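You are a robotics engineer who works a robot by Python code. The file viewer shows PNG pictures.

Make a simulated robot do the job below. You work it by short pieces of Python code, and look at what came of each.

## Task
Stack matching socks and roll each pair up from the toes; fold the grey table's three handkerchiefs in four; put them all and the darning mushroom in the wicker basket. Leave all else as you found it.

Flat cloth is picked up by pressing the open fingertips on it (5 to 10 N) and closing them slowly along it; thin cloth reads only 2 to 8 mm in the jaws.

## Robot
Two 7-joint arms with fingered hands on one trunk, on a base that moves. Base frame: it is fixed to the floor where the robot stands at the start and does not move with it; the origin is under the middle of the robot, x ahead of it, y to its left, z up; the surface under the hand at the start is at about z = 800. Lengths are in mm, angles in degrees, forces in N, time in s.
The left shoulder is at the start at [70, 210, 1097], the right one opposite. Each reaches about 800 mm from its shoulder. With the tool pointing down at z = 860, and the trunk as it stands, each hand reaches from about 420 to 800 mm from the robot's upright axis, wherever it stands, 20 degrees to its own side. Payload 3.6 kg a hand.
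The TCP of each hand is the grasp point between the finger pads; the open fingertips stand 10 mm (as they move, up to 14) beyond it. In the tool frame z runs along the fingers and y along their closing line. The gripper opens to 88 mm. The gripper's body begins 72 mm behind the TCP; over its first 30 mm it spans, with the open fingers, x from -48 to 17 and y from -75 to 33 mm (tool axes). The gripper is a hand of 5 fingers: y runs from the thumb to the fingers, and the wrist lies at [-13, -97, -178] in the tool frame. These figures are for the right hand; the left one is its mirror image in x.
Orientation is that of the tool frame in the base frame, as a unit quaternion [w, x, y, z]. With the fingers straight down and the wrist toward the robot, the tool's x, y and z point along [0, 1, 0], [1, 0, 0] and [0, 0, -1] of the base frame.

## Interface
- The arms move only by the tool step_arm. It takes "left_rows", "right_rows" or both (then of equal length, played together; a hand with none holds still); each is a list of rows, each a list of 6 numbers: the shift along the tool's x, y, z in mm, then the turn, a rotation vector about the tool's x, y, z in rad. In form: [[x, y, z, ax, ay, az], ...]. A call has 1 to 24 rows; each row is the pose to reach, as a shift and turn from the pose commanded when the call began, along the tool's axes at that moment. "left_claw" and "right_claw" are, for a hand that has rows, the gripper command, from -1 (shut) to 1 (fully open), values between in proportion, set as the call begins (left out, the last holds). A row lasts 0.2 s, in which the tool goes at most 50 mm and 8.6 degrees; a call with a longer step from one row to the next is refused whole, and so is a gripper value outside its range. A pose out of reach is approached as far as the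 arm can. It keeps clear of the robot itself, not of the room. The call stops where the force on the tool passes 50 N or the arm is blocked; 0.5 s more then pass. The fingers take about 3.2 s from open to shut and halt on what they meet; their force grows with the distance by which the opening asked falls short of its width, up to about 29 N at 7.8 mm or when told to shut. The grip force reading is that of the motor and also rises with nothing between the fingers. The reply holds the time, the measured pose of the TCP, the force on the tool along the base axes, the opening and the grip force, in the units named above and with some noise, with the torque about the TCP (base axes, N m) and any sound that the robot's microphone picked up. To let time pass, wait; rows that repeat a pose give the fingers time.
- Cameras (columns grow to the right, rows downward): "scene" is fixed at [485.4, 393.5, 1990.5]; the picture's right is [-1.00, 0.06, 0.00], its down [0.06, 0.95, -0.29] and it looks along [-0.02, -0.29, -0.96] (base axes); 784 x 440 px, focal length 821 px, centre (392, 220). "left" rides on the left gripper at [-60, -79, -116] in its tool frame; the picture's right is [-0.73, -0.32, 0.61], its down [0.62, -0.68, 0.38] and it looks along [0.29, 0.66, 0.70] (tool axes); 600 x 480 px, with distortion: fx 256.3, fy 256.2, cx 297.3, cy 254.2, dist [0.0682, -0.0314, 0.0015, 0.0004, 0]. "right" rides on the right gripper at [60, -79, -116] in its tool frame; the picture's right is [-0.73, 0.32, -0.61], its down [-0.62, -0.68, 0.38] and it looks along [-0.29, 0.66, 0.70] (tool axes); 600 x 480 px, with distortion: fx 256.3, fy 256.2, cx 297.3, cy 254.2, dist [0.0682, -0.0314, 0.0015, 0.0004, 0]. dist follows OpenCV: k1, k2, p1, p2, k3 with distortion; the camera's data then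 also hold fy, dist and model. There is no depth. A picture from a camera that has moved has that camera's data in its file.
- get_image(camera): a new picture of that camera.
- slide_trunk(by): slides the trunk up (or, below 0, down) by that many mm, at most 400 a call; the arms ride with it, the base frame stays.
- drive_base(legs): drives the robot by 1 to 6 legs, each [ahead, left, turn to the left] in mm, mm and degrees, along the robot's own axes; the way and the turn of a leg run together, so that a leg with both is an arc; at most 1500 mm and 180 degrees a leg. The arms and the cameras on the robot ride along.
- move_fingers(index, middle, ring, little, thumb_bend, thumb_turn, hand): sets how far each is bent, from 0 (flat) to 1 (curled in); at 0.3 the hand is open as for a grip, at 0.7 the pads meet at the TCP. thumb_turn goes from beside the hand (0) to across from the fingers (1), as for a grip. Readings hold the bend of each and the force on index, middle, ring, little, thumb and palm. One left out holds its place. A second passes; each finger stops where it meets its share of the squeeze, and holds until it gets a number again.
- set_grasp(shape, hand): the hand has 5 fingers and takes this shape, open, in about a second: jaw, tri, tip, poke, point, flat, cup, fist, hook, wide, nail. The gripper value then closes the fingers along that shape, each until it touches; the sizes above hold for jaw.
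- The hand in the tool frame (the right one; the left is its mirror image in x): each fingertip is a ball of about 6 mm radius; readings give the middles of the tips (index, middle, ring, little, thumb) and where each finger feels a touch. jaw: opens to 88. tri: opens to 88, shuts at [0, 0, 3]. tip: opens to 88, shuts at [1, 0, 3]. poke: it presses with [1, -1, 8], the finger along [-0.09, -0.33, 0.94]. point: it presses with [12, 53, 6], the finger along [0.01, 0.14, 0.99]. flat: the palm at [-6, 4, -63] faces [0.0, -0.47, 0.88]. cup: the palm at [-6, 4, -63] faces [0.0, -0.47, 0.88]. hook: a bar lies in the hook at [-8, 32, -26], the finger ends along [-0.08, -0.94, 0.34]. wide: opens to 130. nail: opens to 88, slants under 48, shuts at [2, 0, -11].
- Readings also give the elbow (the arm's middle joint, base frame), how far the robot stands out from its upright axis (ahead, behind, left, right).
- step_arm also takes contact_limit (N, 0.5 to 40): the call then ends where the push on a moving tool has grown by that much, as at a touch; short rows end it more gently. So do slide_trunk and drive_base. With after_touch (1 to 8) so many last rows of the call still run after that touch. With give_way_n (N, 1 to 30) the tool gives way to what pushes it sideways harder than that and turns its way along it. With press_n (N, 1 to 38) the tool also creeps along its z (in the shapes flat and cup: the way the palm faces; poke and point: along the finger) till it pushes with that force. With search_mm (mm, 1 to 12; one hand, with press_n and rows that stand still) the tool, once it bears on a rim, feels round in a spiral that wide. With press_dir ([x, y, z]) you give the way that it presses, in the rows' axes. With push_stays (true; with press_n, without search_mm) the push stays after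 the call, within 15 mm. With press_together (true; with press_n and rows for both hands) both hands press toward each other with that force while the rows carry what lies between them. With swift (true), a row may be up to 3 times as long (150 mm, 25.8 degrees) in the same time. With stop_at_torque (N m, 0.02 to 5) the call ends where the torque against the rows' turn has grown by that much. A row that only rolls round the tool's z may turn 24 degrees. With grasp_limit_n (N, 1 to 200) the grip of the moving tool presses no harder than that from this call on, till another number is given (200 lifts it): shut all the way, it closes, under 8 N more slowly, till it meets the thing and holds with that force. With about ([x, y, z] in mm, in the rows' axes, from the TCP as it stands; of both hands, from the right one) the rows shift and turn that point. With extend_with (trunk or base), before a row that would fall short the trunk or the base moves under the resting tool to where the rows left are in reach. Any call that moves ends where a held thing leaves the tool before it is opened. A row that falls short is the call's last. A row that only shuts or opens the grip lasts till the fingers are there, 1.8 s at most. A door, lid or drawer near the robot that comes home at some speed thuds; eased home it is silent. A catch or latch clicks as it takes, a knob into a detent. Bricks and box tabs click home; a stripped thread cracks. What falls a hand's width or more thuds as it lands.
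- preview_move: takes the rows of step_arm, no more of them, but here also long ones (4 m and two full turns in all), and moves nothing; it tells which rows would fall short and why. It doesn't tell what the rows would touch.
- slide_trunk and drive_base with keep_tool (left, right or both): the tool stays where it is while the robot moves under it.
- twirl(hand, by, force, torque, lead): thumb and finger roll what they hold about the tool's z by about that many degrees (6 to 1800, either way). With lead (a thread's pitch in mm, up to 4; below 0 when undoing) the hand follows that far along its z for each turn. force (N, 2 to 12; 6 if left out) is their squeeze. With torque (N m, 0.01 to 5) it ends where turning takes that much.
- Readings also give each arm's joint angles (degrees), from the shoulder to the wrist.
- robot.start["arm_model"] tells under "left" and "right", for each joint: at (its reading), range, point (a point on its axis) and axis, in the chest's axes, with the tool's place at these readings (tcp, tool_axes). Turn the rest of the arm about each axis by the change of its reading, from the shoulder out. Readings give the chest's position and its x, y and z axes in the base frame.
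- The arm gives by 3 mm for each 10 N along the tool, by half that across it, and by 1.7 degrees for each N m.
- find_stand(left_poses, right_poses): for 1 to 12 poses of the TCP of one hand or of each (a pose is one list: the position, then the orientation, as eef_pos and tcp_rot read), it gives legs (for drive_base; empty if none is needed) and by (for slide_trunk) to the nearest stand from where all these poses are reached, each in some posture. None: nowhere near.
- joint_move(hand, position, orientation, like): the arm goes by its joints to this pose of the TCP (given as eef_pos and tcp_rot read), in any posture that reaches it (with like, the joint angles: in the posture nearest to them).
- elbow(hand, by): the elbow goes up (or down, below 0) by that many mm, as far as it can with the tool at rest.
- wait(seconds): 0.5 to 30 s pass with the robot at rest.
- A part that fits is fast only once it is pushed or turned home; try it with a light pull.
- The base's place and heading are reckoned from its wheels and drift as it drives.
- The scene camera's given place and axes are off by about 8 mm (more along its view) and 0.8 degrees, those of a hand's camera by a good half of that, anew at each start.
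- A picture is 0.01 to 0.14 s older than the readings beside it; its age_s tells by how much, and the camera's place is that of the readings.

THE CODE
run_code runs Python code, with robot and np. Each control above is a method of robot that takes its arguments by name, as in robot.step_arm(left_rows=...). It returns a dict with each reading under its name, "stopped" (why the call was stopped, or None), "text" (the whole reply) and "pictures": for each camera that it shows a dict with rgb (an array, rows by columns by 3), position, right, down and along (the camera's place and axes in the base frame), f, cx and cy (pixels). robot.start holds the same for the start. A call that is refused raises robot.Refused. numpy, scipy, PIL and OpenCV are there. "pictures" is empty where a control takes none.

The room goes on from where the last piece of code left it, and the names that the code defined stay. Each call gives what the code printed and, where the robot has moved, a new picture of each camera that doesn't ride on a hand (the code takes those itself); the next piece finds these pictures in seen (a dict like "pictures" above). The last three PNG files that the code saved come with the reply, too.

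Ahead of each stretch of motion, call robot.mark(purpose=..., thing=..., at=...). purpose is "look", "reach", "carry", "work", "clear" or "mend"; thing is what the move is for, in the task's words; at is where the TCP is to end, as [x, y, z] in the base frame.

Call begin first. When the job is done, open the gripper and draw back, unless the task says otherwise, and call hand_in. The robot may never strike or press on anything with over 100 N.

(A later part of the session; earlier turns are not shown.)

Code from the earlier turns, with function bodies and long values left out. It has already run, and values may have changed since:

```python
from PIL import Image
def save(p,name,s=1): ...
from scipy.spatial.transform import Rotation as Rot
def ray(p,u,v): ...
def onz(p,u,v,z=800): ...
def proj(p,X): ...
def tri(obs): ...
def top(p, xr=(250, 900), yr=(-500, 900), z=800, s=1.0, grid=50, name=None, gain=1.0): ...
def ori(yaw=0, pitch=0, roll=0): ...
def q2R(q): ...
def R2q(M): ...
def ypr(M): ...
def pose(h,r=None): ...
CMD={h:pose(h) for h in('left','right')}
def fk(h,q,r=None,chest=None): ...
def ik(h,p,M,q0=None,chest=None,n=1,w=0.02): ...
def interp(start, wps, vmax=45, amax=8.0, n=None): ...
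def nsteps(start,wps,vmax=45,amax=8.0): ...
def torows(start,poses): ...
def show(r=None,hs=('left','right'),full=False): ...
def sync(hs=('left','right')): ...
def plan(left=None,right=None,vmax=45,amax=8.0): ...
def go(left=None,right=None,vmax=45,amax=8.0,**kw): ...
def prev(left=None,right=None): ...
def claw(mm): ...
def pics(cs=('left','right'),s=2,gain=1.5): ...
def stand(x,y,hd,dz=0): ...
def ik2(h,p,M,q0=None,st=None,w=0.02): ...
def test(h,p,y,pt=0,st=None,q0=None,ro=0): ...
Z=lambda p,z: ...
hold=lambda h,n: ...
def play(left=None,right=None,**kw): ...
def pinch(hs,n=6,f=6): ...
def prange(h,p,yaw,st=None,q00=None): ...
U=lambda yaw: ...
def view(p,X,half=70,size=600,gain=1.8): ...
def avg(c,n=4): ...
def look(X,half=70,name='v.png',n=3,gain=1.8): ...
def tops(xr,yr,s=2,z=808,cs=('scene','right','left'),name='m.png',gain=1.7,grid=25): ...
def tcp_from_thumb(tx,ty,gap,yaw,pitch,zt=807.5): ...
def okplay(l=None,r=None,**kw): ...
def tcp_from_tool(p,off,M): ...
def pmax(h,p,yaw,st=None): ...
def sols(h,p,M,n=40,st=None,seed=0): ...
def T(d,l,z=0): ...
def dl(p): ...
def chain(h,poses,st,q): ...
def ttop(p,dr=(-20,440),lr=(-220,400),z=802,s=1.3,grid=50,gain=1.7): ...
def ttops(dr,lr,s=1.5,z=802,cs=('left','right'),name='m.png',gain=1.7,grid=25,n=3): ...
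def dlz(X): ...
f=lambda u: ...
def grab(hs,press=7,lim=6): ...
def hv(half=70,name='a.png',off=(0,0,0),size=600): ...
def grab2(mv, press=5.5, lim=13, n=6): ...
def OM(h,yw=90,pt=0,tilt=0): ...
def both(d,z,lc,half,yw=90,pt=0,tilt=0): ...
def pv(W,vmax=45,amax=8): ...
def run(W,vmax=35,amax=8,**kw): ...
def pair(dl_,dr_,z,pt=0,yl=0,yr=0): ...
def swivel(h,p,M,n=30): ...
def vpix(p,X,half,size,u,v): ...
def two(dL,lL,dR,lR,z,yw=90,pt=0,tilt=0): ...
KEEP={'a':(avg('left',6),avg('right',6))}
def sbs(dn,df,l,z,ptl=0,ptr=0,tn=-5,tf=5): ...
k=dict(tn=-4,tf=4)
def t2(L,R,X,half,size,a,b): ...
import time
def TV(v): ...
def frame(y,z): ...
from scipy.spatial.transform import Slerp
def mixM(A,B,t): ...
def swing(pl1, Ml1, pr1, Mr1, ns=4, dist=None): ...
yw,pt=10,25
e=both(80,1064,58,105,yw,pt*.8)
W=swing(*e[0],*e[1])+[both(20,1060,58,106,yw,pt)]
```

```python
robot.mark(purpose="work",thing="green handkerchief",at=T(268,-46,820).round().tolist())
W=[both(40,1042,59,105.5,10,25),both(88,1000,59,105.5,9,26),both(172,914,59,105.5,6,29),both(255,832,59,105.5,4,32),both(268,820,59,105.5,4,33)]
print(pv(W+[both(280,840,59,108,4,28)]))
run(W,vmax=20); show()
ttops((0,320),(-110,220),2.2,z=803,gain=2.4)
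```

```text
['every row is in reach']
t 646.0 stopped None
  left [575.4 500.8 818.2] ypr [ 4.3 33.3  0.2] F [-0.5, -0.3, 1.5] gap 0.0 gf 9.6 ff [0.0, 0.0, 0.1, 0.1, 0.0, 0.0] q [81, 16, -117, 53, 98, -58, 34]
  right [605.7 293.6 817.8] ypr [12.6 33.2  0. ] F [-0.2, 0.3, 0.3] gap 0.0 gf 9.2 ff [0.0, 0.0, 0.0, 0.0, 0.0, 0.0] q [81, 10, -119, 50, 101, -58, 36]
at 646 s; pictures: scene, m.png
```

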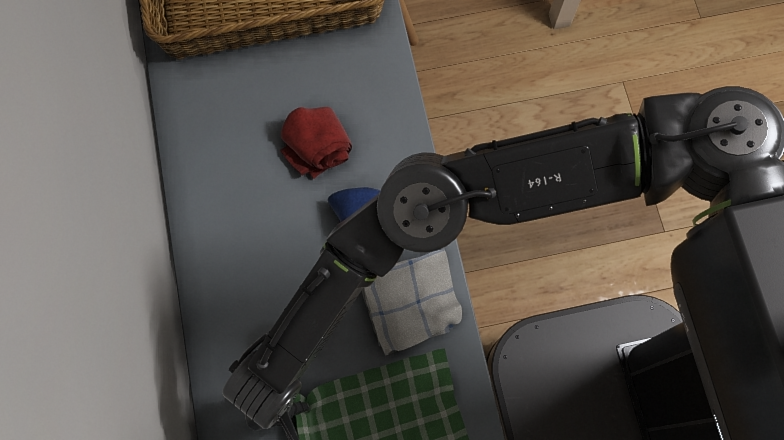

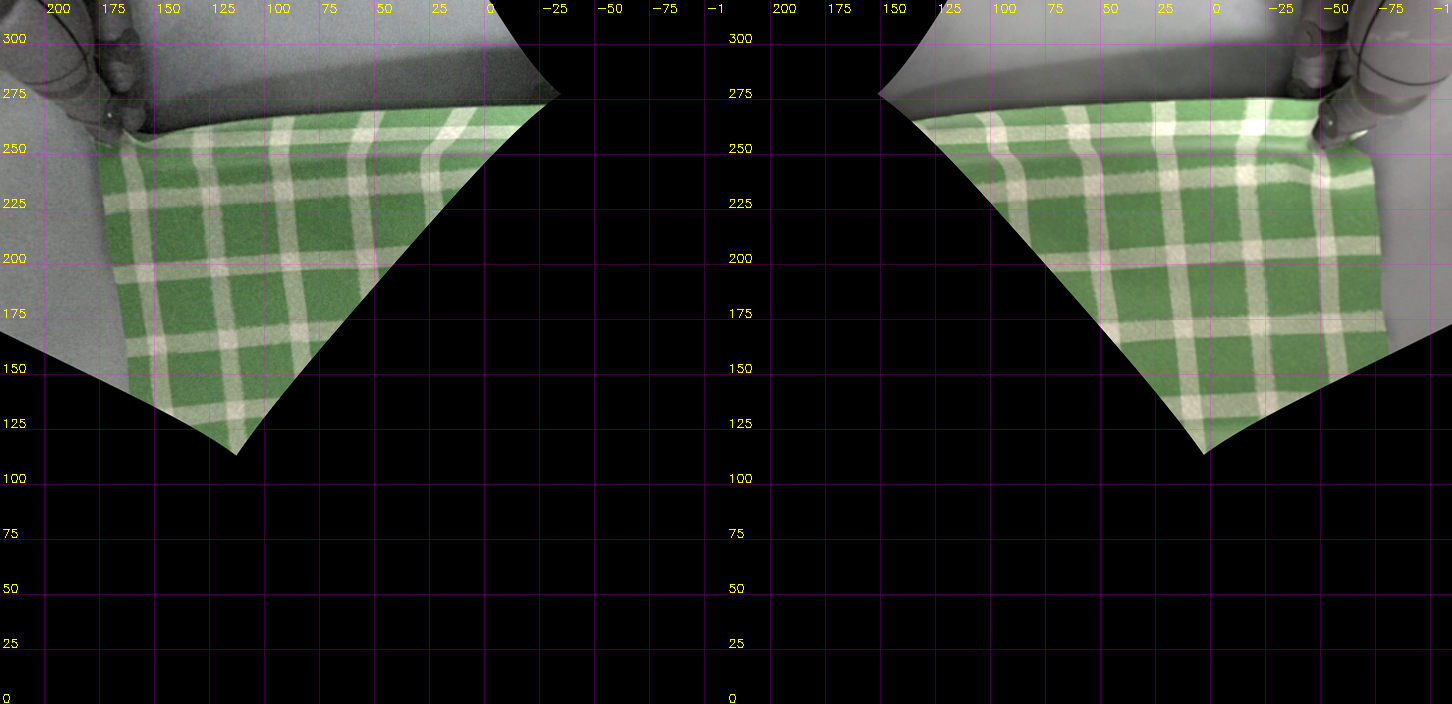

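```python
robot.mark(purpose="reach",thing="green handkerchief",at=T(160,-60,811).round().tolist())
W=[both(269,823,59,105.5,4,33),both(273,830,59,105.5,4,32),both(278,858,59,105.5,4,26),pair((215,155),(222,-52),880,10,3,3),pair((150,149),(168,-59),868,0,4,4)]
n=[2,2,3,3,4]
l=interp(CMD['left'],[w[0] for w in W],n=n); r=interp(CMD['right'],[w[1] for w in W],n=n)
okplay(l,r,lc=claw(26),rc=claw(26)); show()
ttops((0,320),(-110,220),2.2,z=802,gain=2.4,cs=('left','right')); Image.fromarray(ttop(avg('scene'),(0,320),(-130,60),802,2.2,25,2.4)).save('a.png')
```

```text
t 649.3 stopped None
  left [460.7 469.1 868.8] ypr [12.6  0.  -0.3] F [-0.1, 0.2, -0.9] gap 27.0 gf 0.0 ff [0.0, 0.1, 0.1, 0.0, 0.0, 0.0] q [91, 34, -127, 121, 30, -69, 114]
  right [509.8 266.2 868.9] ypr [12.2  0.1  0.3] F [0.4, 0.0, 0.1] gap 27.7 gf 0.1 ff [0.1, 0.0, 0.0, 0.0, 0.0, 0.1] q [91, 33, -126, 116, 31, -62, 106]
at 649 s; pictures: scene, m.png, a.png
```

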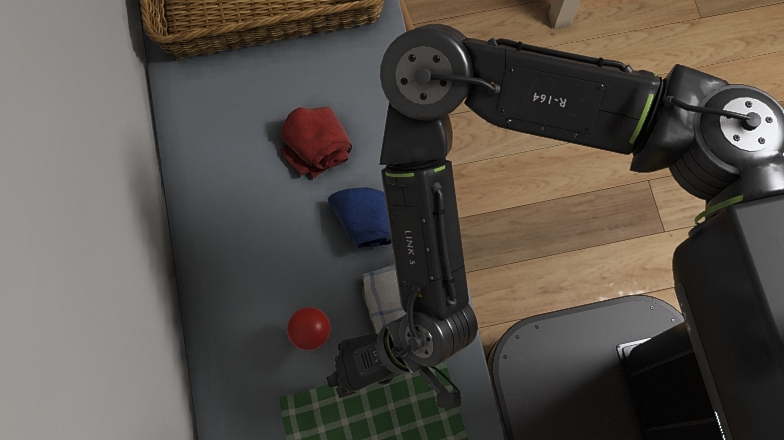

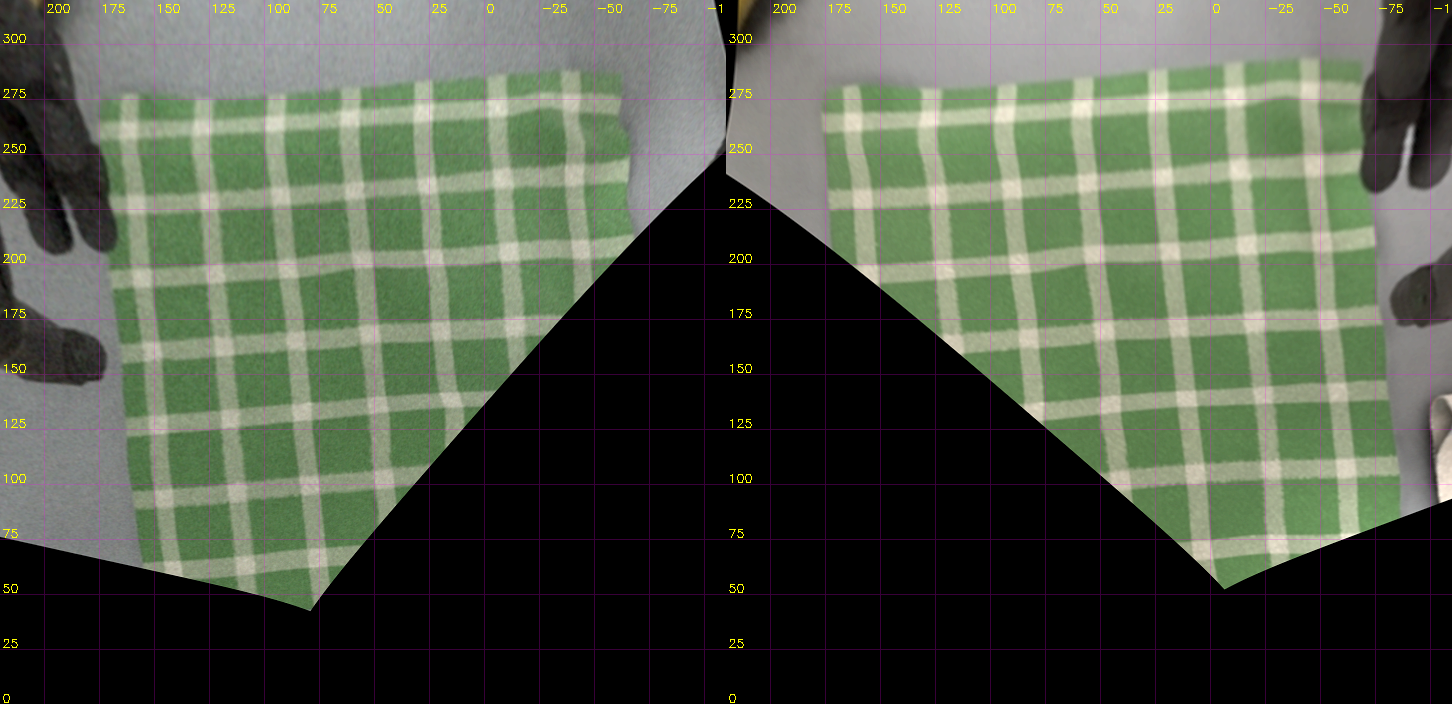

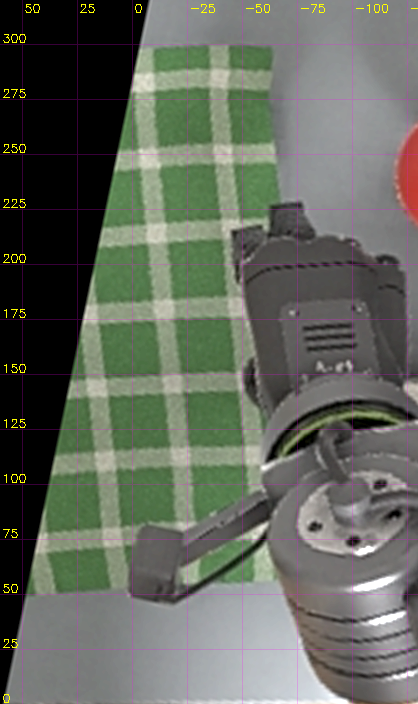

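```python
robot.mark(purpose="work",thing="green handkerchief",at=T(172,-60,811).round().tolist())
run([pair((155,149),(172,-60),830,0,4,4),pair((155,149),(172,-60),811.5,0,4,4)],vmax=16)
grab2({'left':(0,0,0),'right':(0,0,0)},press=5.5,lim=10.5,n=2); show(full=True)
run([pair((155,149),(171,-59),835,0,4,4),pair((153,151),(165,-57),868,2,2,4)],vmax=14,grasp_limit_n=8.5); show()
hv(80,off=(0,0,-25))
```

```text
[('left', 809.6, 8.5), ('right', 810.0, 5.9)]
t 655.2 stopped None
  left [466.9 470.1 810.7] ypr [12.5 -0.1  0.2] F [-0.2, -1.7, 5.9] gap 0.0 gf 11.1 ff [0.1, 0.1, 0.0, 0.0, 0.0, 0.0] q [83, 32, -127, 112, 24, -66, 115]
    tips [[-5.5, -3.6, 2.7], [5.7, 1.8, 4.7], [21.3, -4.1, -55.5], [31.3, -4.3, -59.4], [-0.2, -8.3, 4.6]] bend [0.72, 0.71, 1.0, 1.0, 0.7, 1.0] elbow [307.0, 687.0, 1165.0]
  right [513.8 265.6 810.8] ypr [12.7 -0.1 -0.2] F [0.3, -0.1, 4.0] gap 0.0 gf 10.0 ff [0.1, 0.0, 0.0, 0.1, 0.0, 0.0] q [81, 31, -124, 108, 24, -59, 106]
    tips [[7.1, 2.0, 3.0], [-9.9, -1.8, 3.5], [-21.7, -5.0, -54.9], [-31.0, -4.9, -58.9], [-0.1, -6.6, 2.1]] bend [0.7, 0.72, 1.0, 1.0, 0.7, 1.0] elbow [411.0, -6.0, 1159.0]
t 656.8 stopped None
  left [463.8 472.4 869.2] ypr [10.1  1.9  0.2] F [-0.2, 0.3, -1.0] gap 0.0 gf 8.3 ff [0.0, 0.1, 0.0, 0.0, 0.1, 0.0] q [92, 36, -126, 120, 33, -65, 108]
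  right [506.7 267.7 868.3] ypr [12.3  2.2  0.2] F [0.1, 0.2, -0.3] gap 0.0 gf 8.2 ff [0.1, 0.0, 0.1, 0.0, 0.0, 0.1] q [90, 34, -122, 116, 34, -62, 102]
at 657 s; pictures: scene, a.png
```

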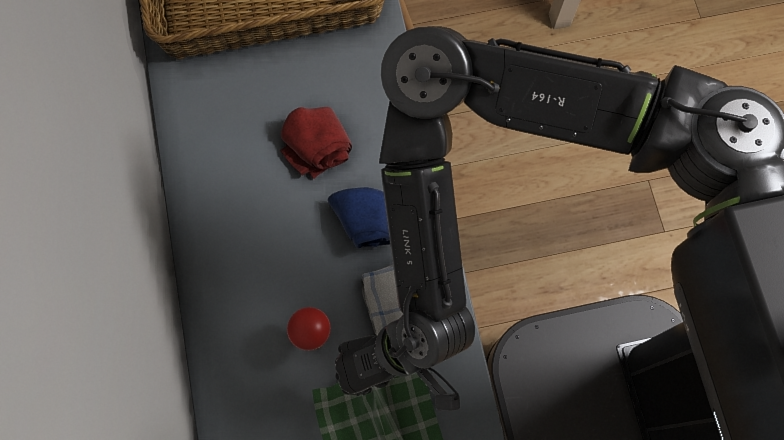

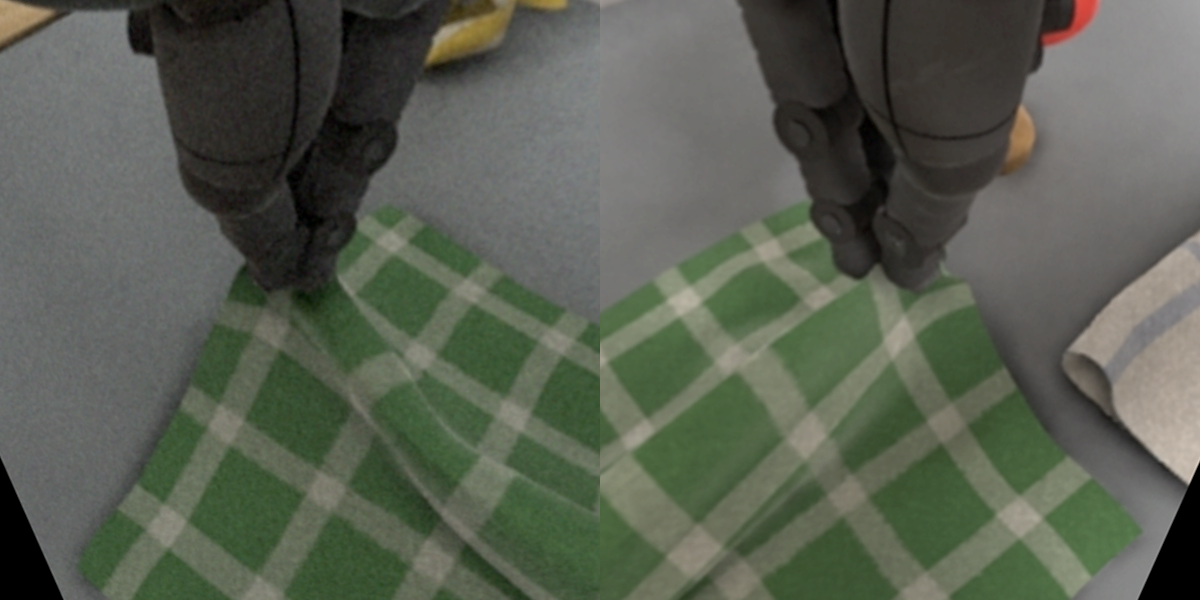

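```python
robot.mark(purpose="work",thing="green handkerchief",at=T(246,-45,818).round().tolist())
run([pair((145,157),(150,-52),910,5,-3,6),pair((112,165),(112,-45),955,8,-8,8)],vmax=22); show(); time.sleep(1)
hv(110,'b.png',off=(0,0,-60))
run([pair((132,165),(132,-45),936,10,-7,7),pair((178,165),(178,-45),891,15,-4,4),pair((233,165),(233,-45),833,23),pair((247,166),(247,-45),818,26)],vmax=16)
robot.mark(purpose="clear",thing="green handkerchief",at=T(225,-35,890).round().tolist())
W=[pair((248,166),(248,-45),821,26),pair((251,166),(251,-45),827,26),pair((258,166),(258,-45),850,22),pair((240,155),(225,-35),890,8,-22,22)]
l=interp(CMD['left'],[w[0] for w in W],n=[2,2,2,3]); r=interp(CMD['right'],[w[1] for w in W],n=[2,2,2,3])
okplay(l,r,lc=claw(24),rc=claw(24)); show()
ttops((80,320),(-110,220),2.4,z=805,gain=2.4)
```

```text
t 659.0 stopped None
  left [422.3 479.8 954.8] ypr [0.5 8.3 0. ] F [-0.2, 0.0, 0.1] gap 0.0 gf 8.8 ff [0.1, 0.0, 0.0, 0.0, 0.1, 0.1] q [107, 45, -125, 132, 52, -62, 91]
  right [452.5 272.  954.8] ypr [16.3  8.   0. ] F [0.1, -0.2, -0.5] gap 0.0 gf 7.8 ff [0.0, 0.0, 0.0, 0.0, 0.0, 0.1] q [101, 37, -118, 130, 52, -68, 96]
Traceback (most recent call last):
  File "code184", line 8, in <module>
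    okplay(l,r,lc=claw(24),rc=claw(24)); show()
    ~~~~~~^^^^^^^^^^^^^^^^^^^^^^^^^^^^^
  File "code35", line 10, in okplay
    return play(l,r,**kw)
  File "code12", line 4, in play
    r=_play0(left,right,**kw)
  File "code4", line 86, in play
    last=robot.step_arm(**a)
Refused: row 7 steps farther than a row can; nothing moved
at 663 s; pictures: scene, b.png
```

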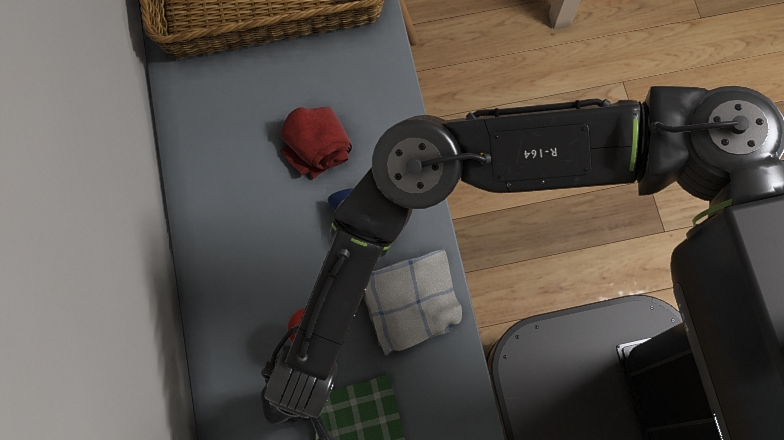

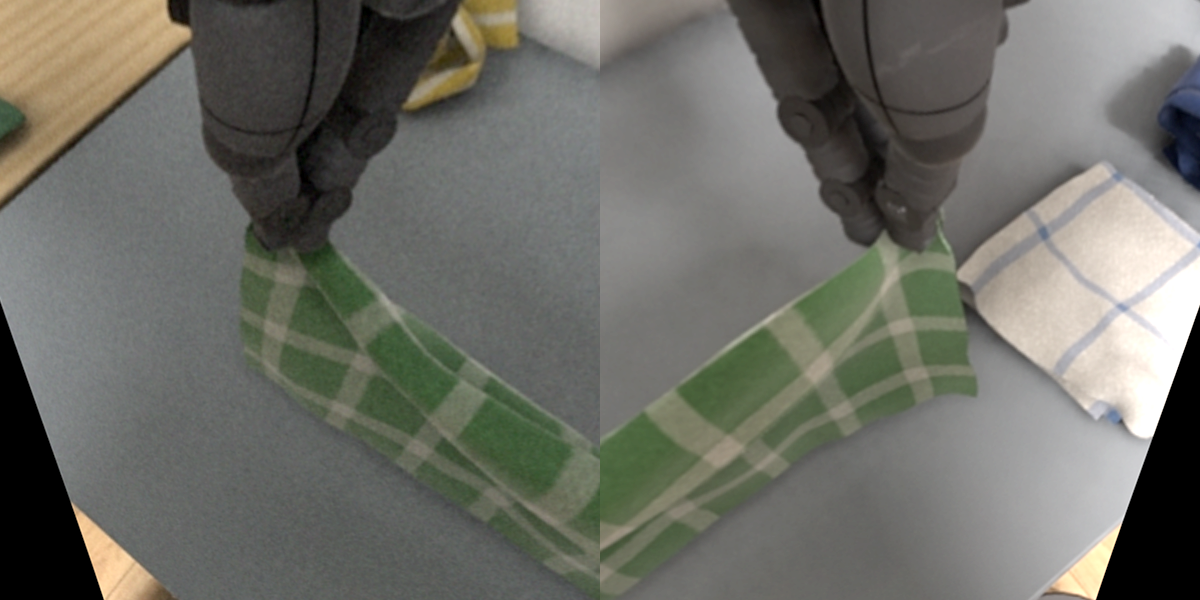

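```python
show(); ttops((80,320),(-110,220),2.4,z=805,gain=2.4); pics(s=1.2,gain=2)
```

```text
t 663.0 stopped None
  left [555.6 499.7 818.5] ypr [ 8.3 25.9 -0.3] F [-1.3, 0.5, -0.1] gap 0.0 gf 8.1 ff [0.0, 0.1, 0.1, 0.1, 0.0, 0.0] q [86, 23, -122, 72, 86, -50, 55]
  right [586.3 291.4 818.1] ypr [ 8.5 26.  -0.1] F [-0.1, -0.4, 0.2] gap 0.0 gf 8.7 ff [0.0, 0.1, 0.0, 0.0, 0.1, 0.0] q [82, 18, -116, 69, 82, -55, 58]
at 663 s; pictures: m.png, left.png, right.png
```

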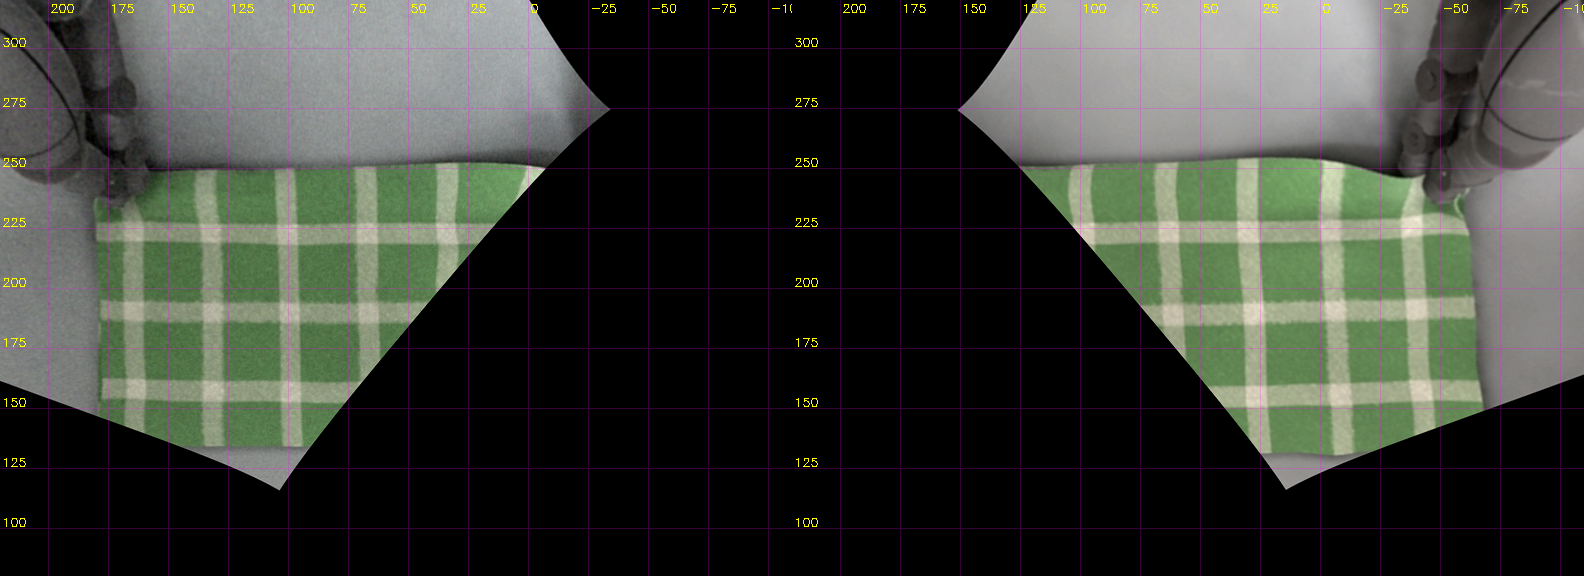

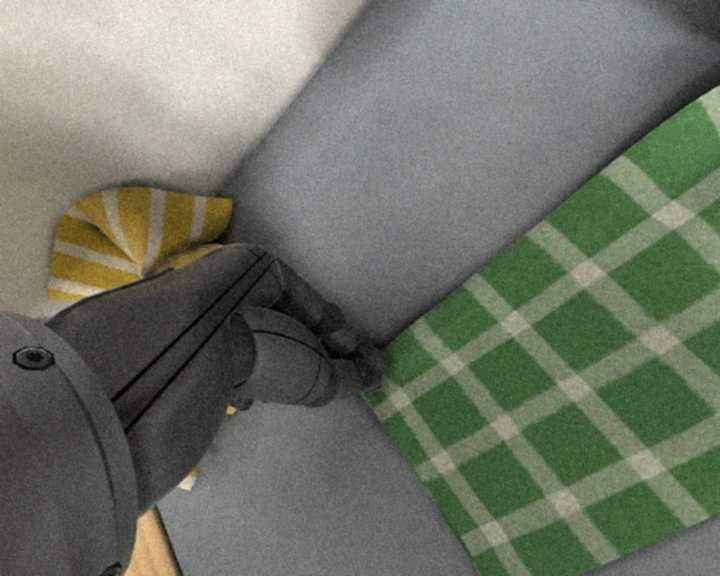

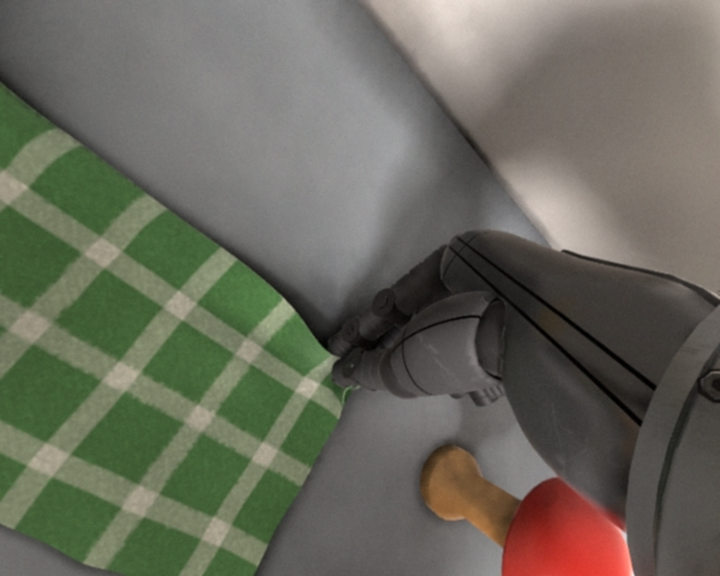

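```python
robot.mark(purpose="reach",thing="green handkerchief",at=T(152,56,811).round().tolist())
W=[pair((248,166),(248,-45),821,26),pair((251,166),(251,-45),827,26),pair((258,166),(258,-45),850,22)]
l=interp(CMD['left'],[w[0] for w in W],n=[2,2,2]); r=interp(CMD['right'],[w[1] for w in W],n=[2,2,2])
okplay(l,r,lc=claw(24),rc=claw(24))
W=[((T(250,145,885),OM('left',45,8,2)),(T(185,-20,890),OM('right',45,8,-2))),((T(242,85,872),OM('left',88,0,4)),(T(150,35,872),OM('right',88,0,-4))),sbs(151,239,56,850,**k)]
run(W,vmax=25,lc=claw(54),rc=claw(54)); show()
ttops((80,320),(-110,220),2.4,z=804,gain=2.4)
```

```text
t 668.1 stopped None
  left [562.9 390.1 850.2] ypr [-81.5   0.1  -4.1] F [-0.3, 0.1, -0.5] gap 53.6 gf 0.0 ff [0.0, 0.0, 0.0, 0.1, 0.0, 0.1] q [73, 20, -96, 62, 117, -52, -62]
  right [476.7 377.6 849.8] ypr [98.1  0.  -3.7] F [0.2, 0.0, 0.4] gap 54.7 gf 0.0 ff [0.0, 0.0, 0.0, 0.0, 0.0, 0.1] q [85, 24, -118, 94, 98, -24, -30]
at 668 s; pictures: scene, m.png
```

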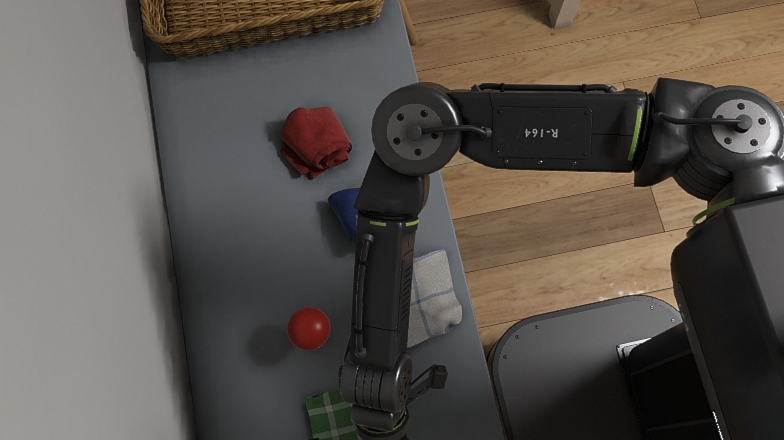

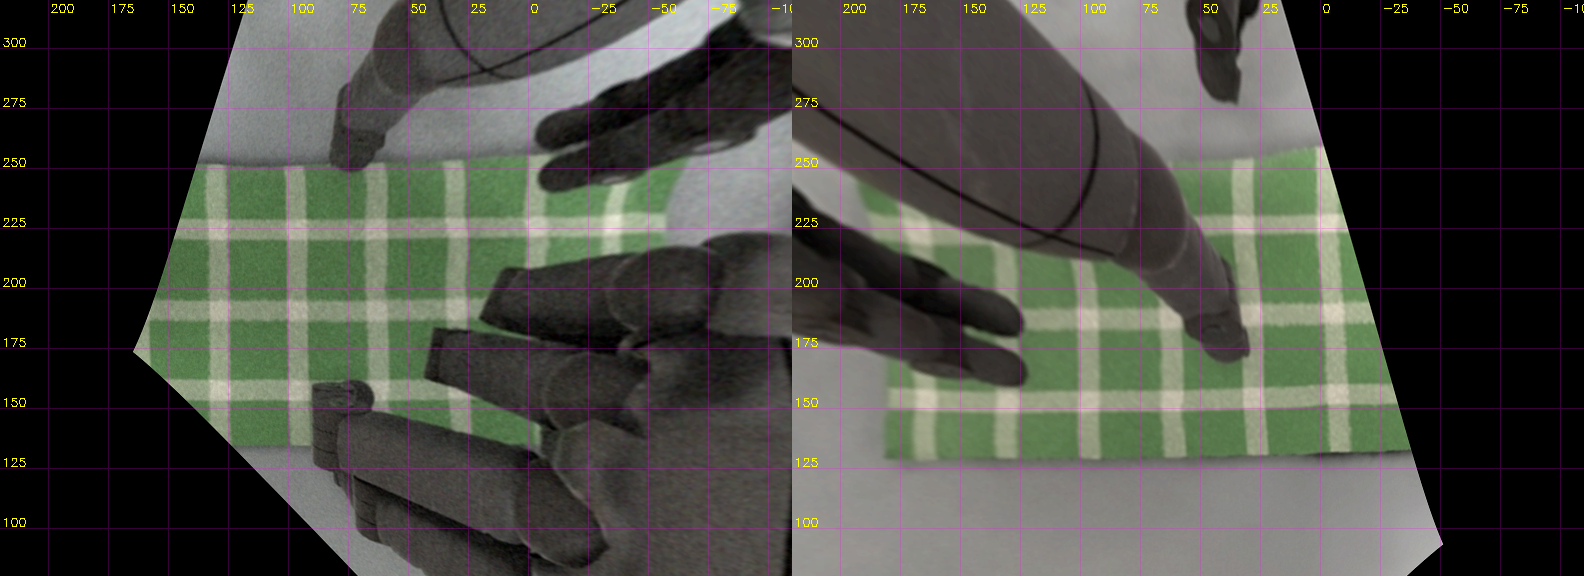

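```python
robot.mark(purpose="work",thing="green handkerchief",at=T(156,58,811).round().tolist())
run([sbs(156,237,58,826,**k),sbs(156,237,58,812,**k)],vmax=14)
grab2({'left':(0,0,0),'right':(0,0,0)},press=7,lim=13,n=6); show(full=True)
run([sbs(157,236,58,832,**k),sbs(157,236,60,870,**k)],vmax=13,grasp_limit_n=10); show()
hv(90,off=(0,0,-35),size=700)
```

```text
[('left', 809.8, 9.2), ('right', 810.8, 6.5)]
t 675.4 stopped None
  left [560.7 391.6 809.9] ypr [-81.4   0.   -3.6] F [-0.8, 1.8, 7.9] gap 0.0 gf 13.0 ff [0.1, 0.0, 0.0, 0.1, 0.1, 0.0] q [69, 17, -97, 56, 118, -50, -68]
    tips [[-7.1, 2.5, 3.3], [9.8, -0.3, 3.2], [21.5, -4.2, -55.4], [30.1, -5.8, -59.7], [0.6, -8.8, 3.7]] bend [0.71, 0.72, 1.0, 1.0, 0.68, 1.0] elbow [328.0, 613.0, 1102.0]
  right [481.8 380.4 810.9] ypr [98.5 -0.1 -4.3] F [-0.1, -1.4, 5.7] gap 0.0 gf 13.1 ff [0.1, 0.0, 0.1, 0.1, 0.0, 0.1] q [79, 21, -118, 87, 100, -23, -37]
    tips [[7.4, 2.0, 2.5], [-9.3, 1.1, 3.0], [-21.2, -3.7, -55.3], [-31.2, -5.1, -60.3], [-0.8, -10.6, 3.1]] bend [0.71, 0.71, 1.0, 1.0, 0.66, 1.0] elbow [421.0, 48.0, 1147.0]
t 677.1 stopped None
  left [560.  395.2 871.1] ypr [-81.9   0.2  -4.2] F [-1.2, -0.6, -0.4] gap 0.0 gf 10.1 ff [0.1, 0.1, 0.0, 0.0, 0.0, 0.0] q [75, 22, -96, 66, 117, -54, -60]
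  right [481.6 382.4 870.2] ypr [98.6 -0.1 -4.1] F [0.4, 0.2, -0.5] gap 0.0 gf 10.1 ff [0.0, 0.0, 0.0, 0.0, 0.1, 0.0] q [87, 24, -117, 95, 100, -26, -30]
at 677 s; pictures: scene, a.png
```

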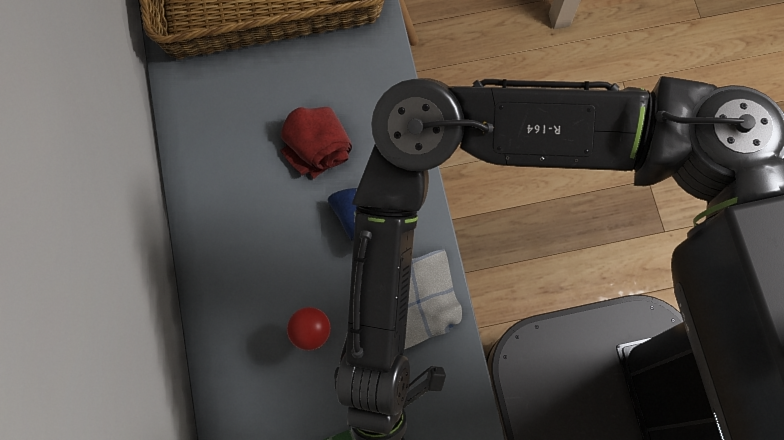

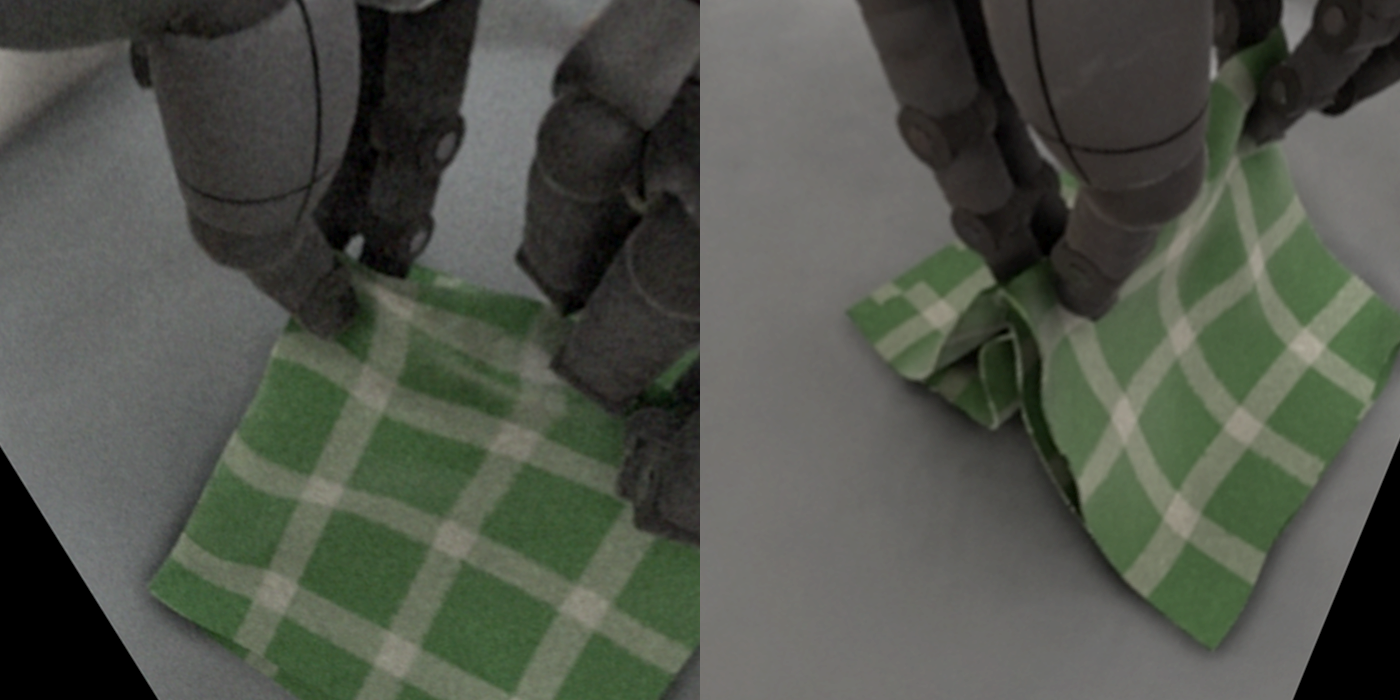

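```python
robot.mark(purpose="work",thing="green handkerchief",at=T(60,222,820).round().tolist())
run([sbs(152,231,68,905,**k),sbs(140,219,90,938,**k)],vmax=20); show()
for pl,pr in((22,-22),(15,-15),(10,-20)):
    W=[sbs(90,169,220,938,**k),sbs(60,139,345,934,0,-10,**k),sbs(60,139,324,914,pl*.1,-10,**k),sbs(60,139,278,870,pl*.5,-14,**k),sbs(60,139,235,830,pl*.9,pr*.9,**k),sbs(60,139,223,820,pl,pr,**k)]
    print(pl,pr,pv(W))
hv(95,off=(0,0,-55),size=700)
```

```text
t 678.6 stopped None
  left [537.8 421.7 938. ] ypr [-81.5  -0.5  -3.9] F [-0.5, 0.3, -0.6] gap 0.0 gf 10.0 ff [0.0, 0.0, 0.0, 0.0, 0.0, 0.0] q [83, 32, -97, 81, 118, -54, -53]
  right [459.6 410.3 937.8] ypr [98.1  0.5 -4.1] F [0.2, 0.1, -0.2] gap 0.0 gf 10.5 ff [0.1, 0.1, 0.0, 0.1, 0.0, 0.0] q [97, 21, -116, 102, 98, -29, -17]
22 -22 ['every row is in reach']
15 -15 ['every row is in reach']
10 -20 ['every row is in reach']
at 680 s; pictures: scene, a.png
```

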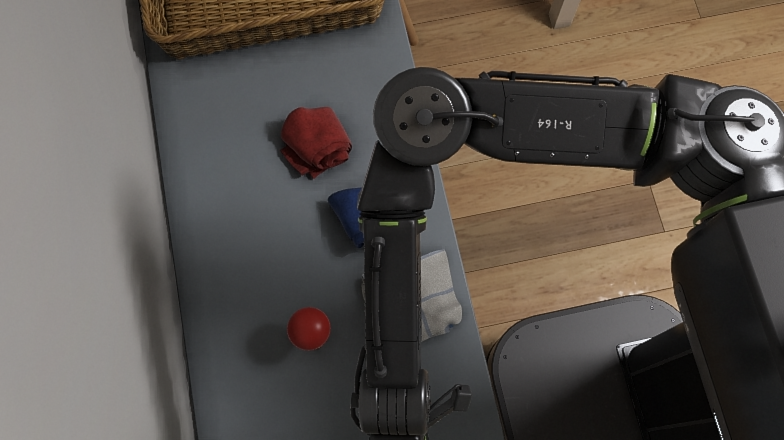

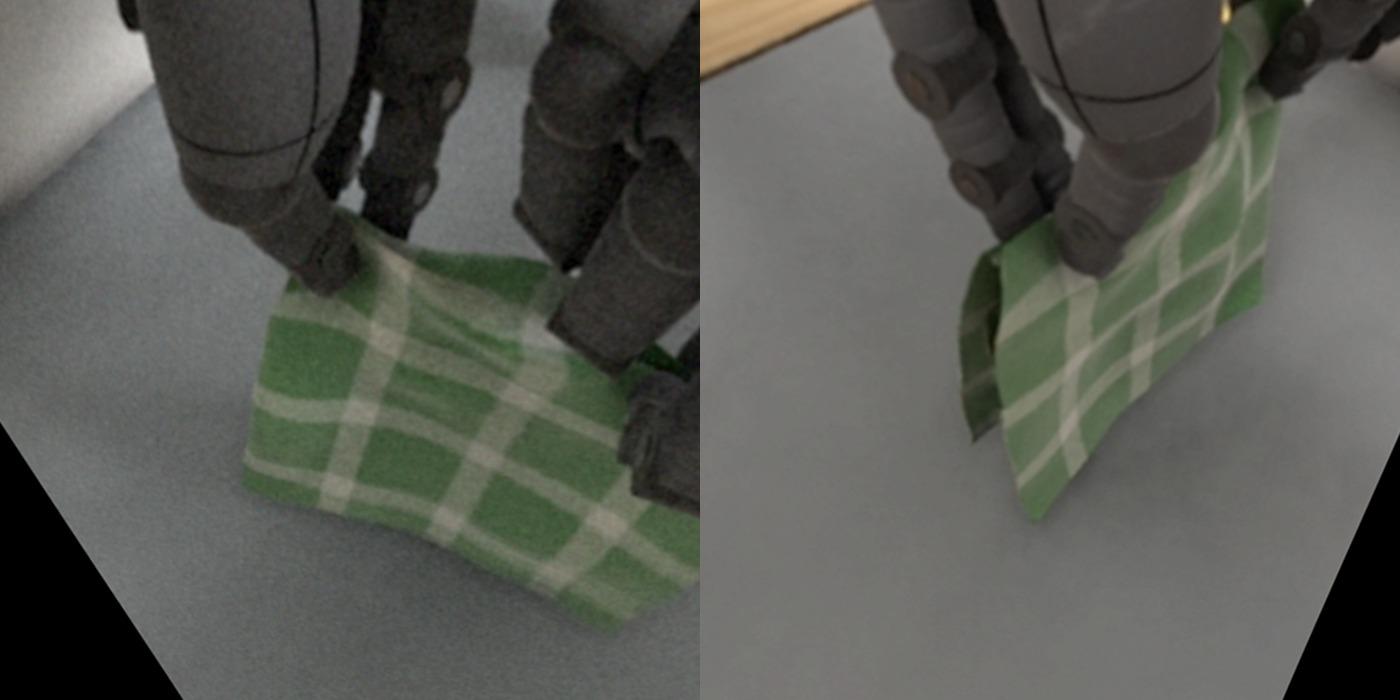

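```python
pl,pr=20,-22
W=[sbs(90,169,220,938,**k),sbs(62,141,345,934,0,-10,**k),sbs(62,141,350,926,0,-10,**k),sbs(62,141,316,906,pl*.15,-11,**k),sbs(62,141,272,868,pl*.5,-14,**k),sbs(62,141,230,830,pl*.9,pr*.9,**k),sbs(62,141,218,820,pl,pr,**k)]
run(W,vmax=22); show()
Image.fromarray(np.hstack([view(avg('left',3),T(95,270,810),90,600,gain=2.6),view(avg('right',3),T(95,270,810),90,600,gain=2.4)])).save('a.png')
```

```text
t 685.6 stopped None
  left [442.7 536.6 819.9] ypr [-83.1  20.2  -4.2] F [-0.1, -0.9, 0.3] gap 0.0 gf 9.8 ff [0.0, 0.1, 0.1, 0.1, 0.0, 0.0] q [77, 44, -108, 94, 93, -54, -44]
  right [364.4 525.4 820.1] ypr [ 99.8 -21.9  -3.9] F [0.8, -0.5, 0.0] gap 0.0 gf 9.9 ff [0.0, 0.1, 0.0, 0.0, 0.0, 0.1] q [56, 12, -99, 89, 66, -16, -16]
at 686 s; pictures: scene, a.png
```

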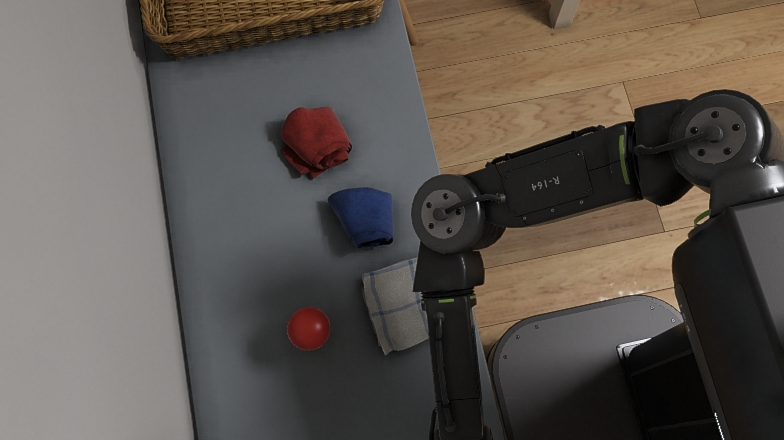

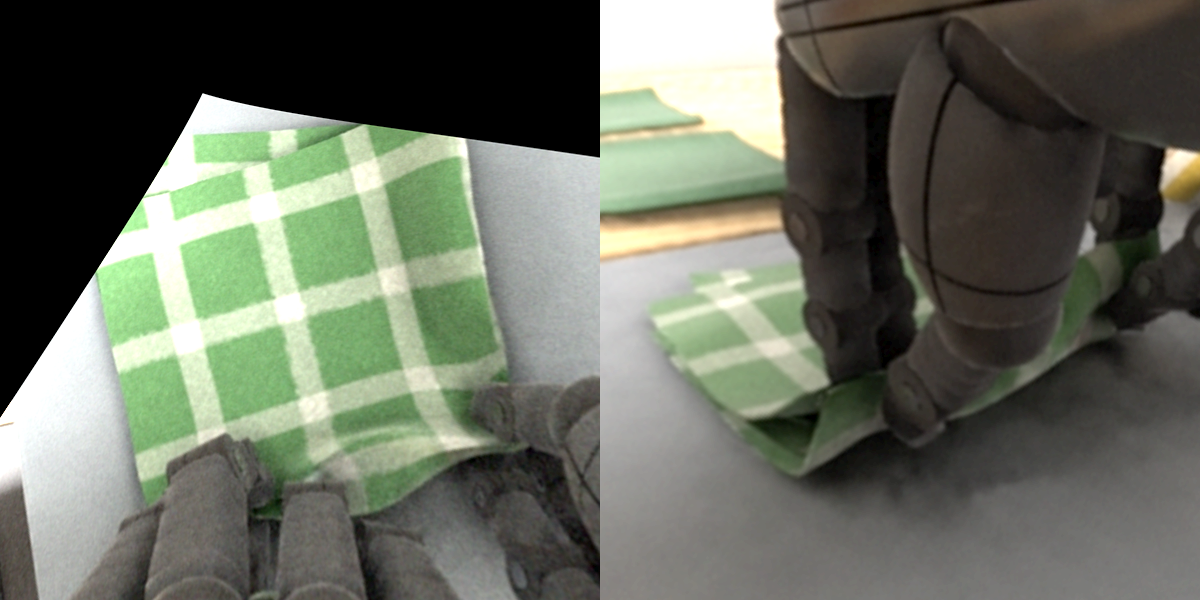

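```python
robot.mark(purpose="clear",thing="green handkerchief",at=T(62,200,860).round().tolist())
W=[sbs(62,141,217,822,pl,pr,**k),sbs(62,141,214,828,pl,pr,**k),((T(143,203,856),OM('left',90,16,4)),(T(60,200,856),OM('right',90,-20,-4)))]
l=interp(CMD['left'],[w[0] for w in W],n=[2,3,3]); r=interp(CMD['right'],[w[1] for w in W],n=[2,3,3])
okplay(l,r,lc=claw(26),rc=claw(26))
robot.mark(purpose="reach",thing="yellow handkerchief",at=T(290,340,835).round().tolist())
W=[((T(175,250,905),OM('left',85,0,0)),(T(85,150,895),OM('right',85,-15,0))),((T(265,345,915),OM('left',65,-8)),(T(215,130,900),OM('right',70,-15)))]
print(pv(W)); run(W,vmax=30); show()
L,R=avg('left',5),avg('right',5); KEEP['c']=(L,R)
X=T(330,265,820)
Image.fromarray(np.hstack([view(L,X,120,760,gain=2.4),view(R,X,120,760,gain=2.2)])).save('a.png')
Image.fromarray(np.hstack([ttop(L,(0,200),(160,380),806,3,25,2.4),ttop(R,(0,200),(160,380),806,3,25,2.4)])).save('m.png'); pics(s=1)
```

```text
['every row is in reach']
t 690.1 stopped None
  left [546.  679.3 915. ] ypr [-56.7  -8.   -0.2] F [-0.3, 0.2, -0.9] gap 27.7 gf 0.1 ff [0.0, 0.0, 0.0, 0.0, 0.0, 0.0] q [72, 57, -87, 69, 130, -54, -74]
  right [528.1 460.2 899.9] ypr [ 78.4 -14.9   0.2] F [-0.3, -0.5, -0.2] gap 28.5 gf 0.1 ff [0.0, 0.0, 0.0, 0.0, 0.0, 0.1] q [66, 21, -88, 86, 75, -30, -8]
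at 690 s; pictures: scene, m.png, left.png, right.png
```

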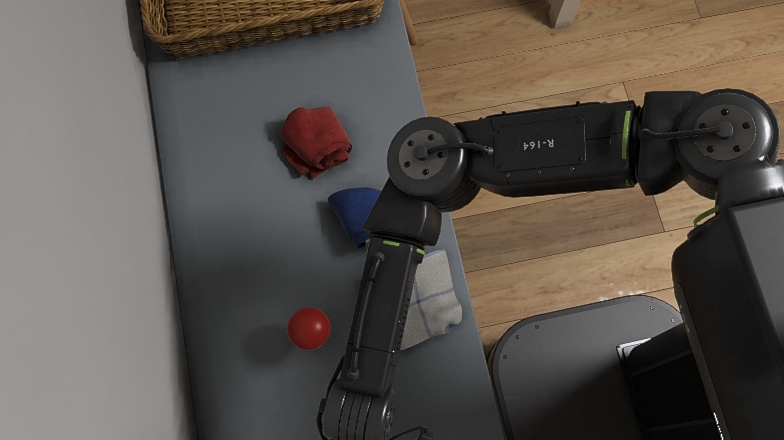

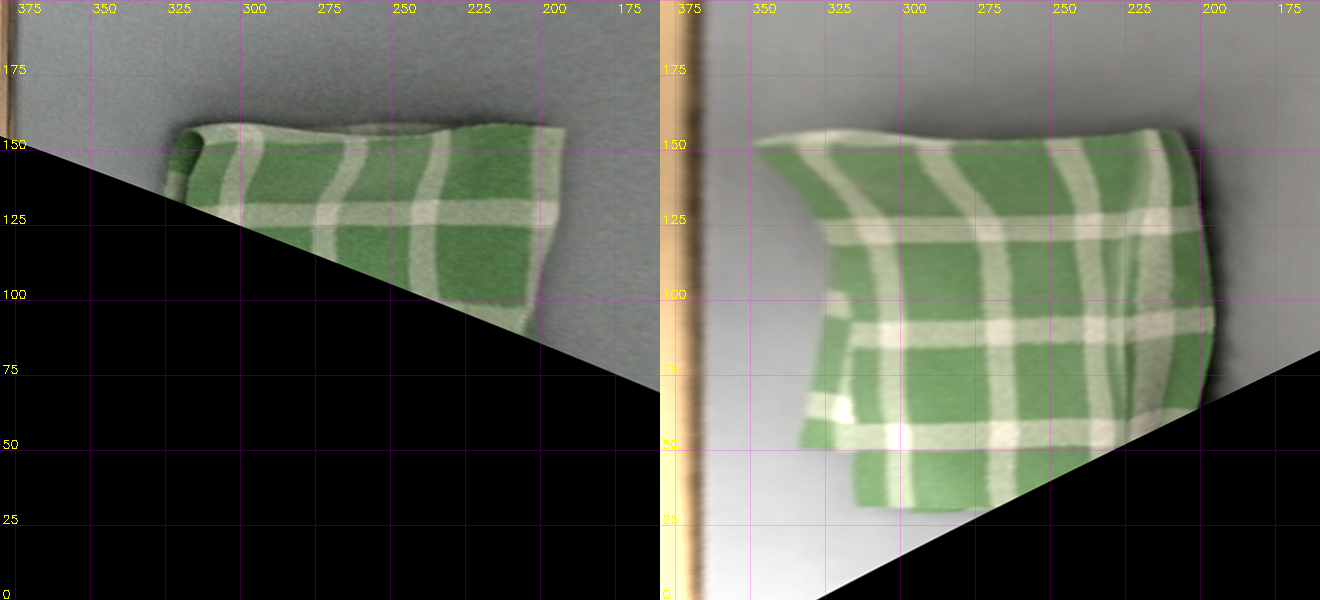

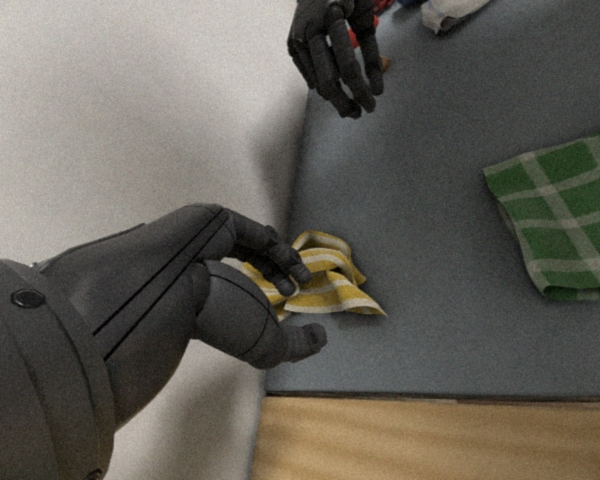

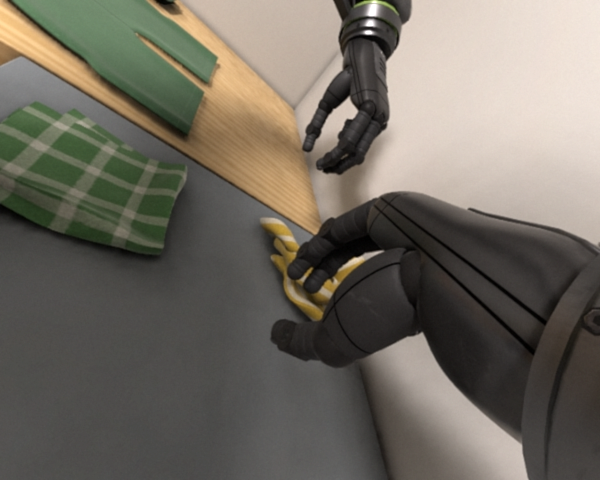

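```python
X=T(290,290,820)
Image.fromarray(np.hstack([view(L,X,70,520,gain=2.4),view(R,X,70,520,gain=2.2),view(KEEP['a'][1],X,70,520,gain=2.2)])).save('a.png')
```

```text
at 690 s; pictures: a.png
```

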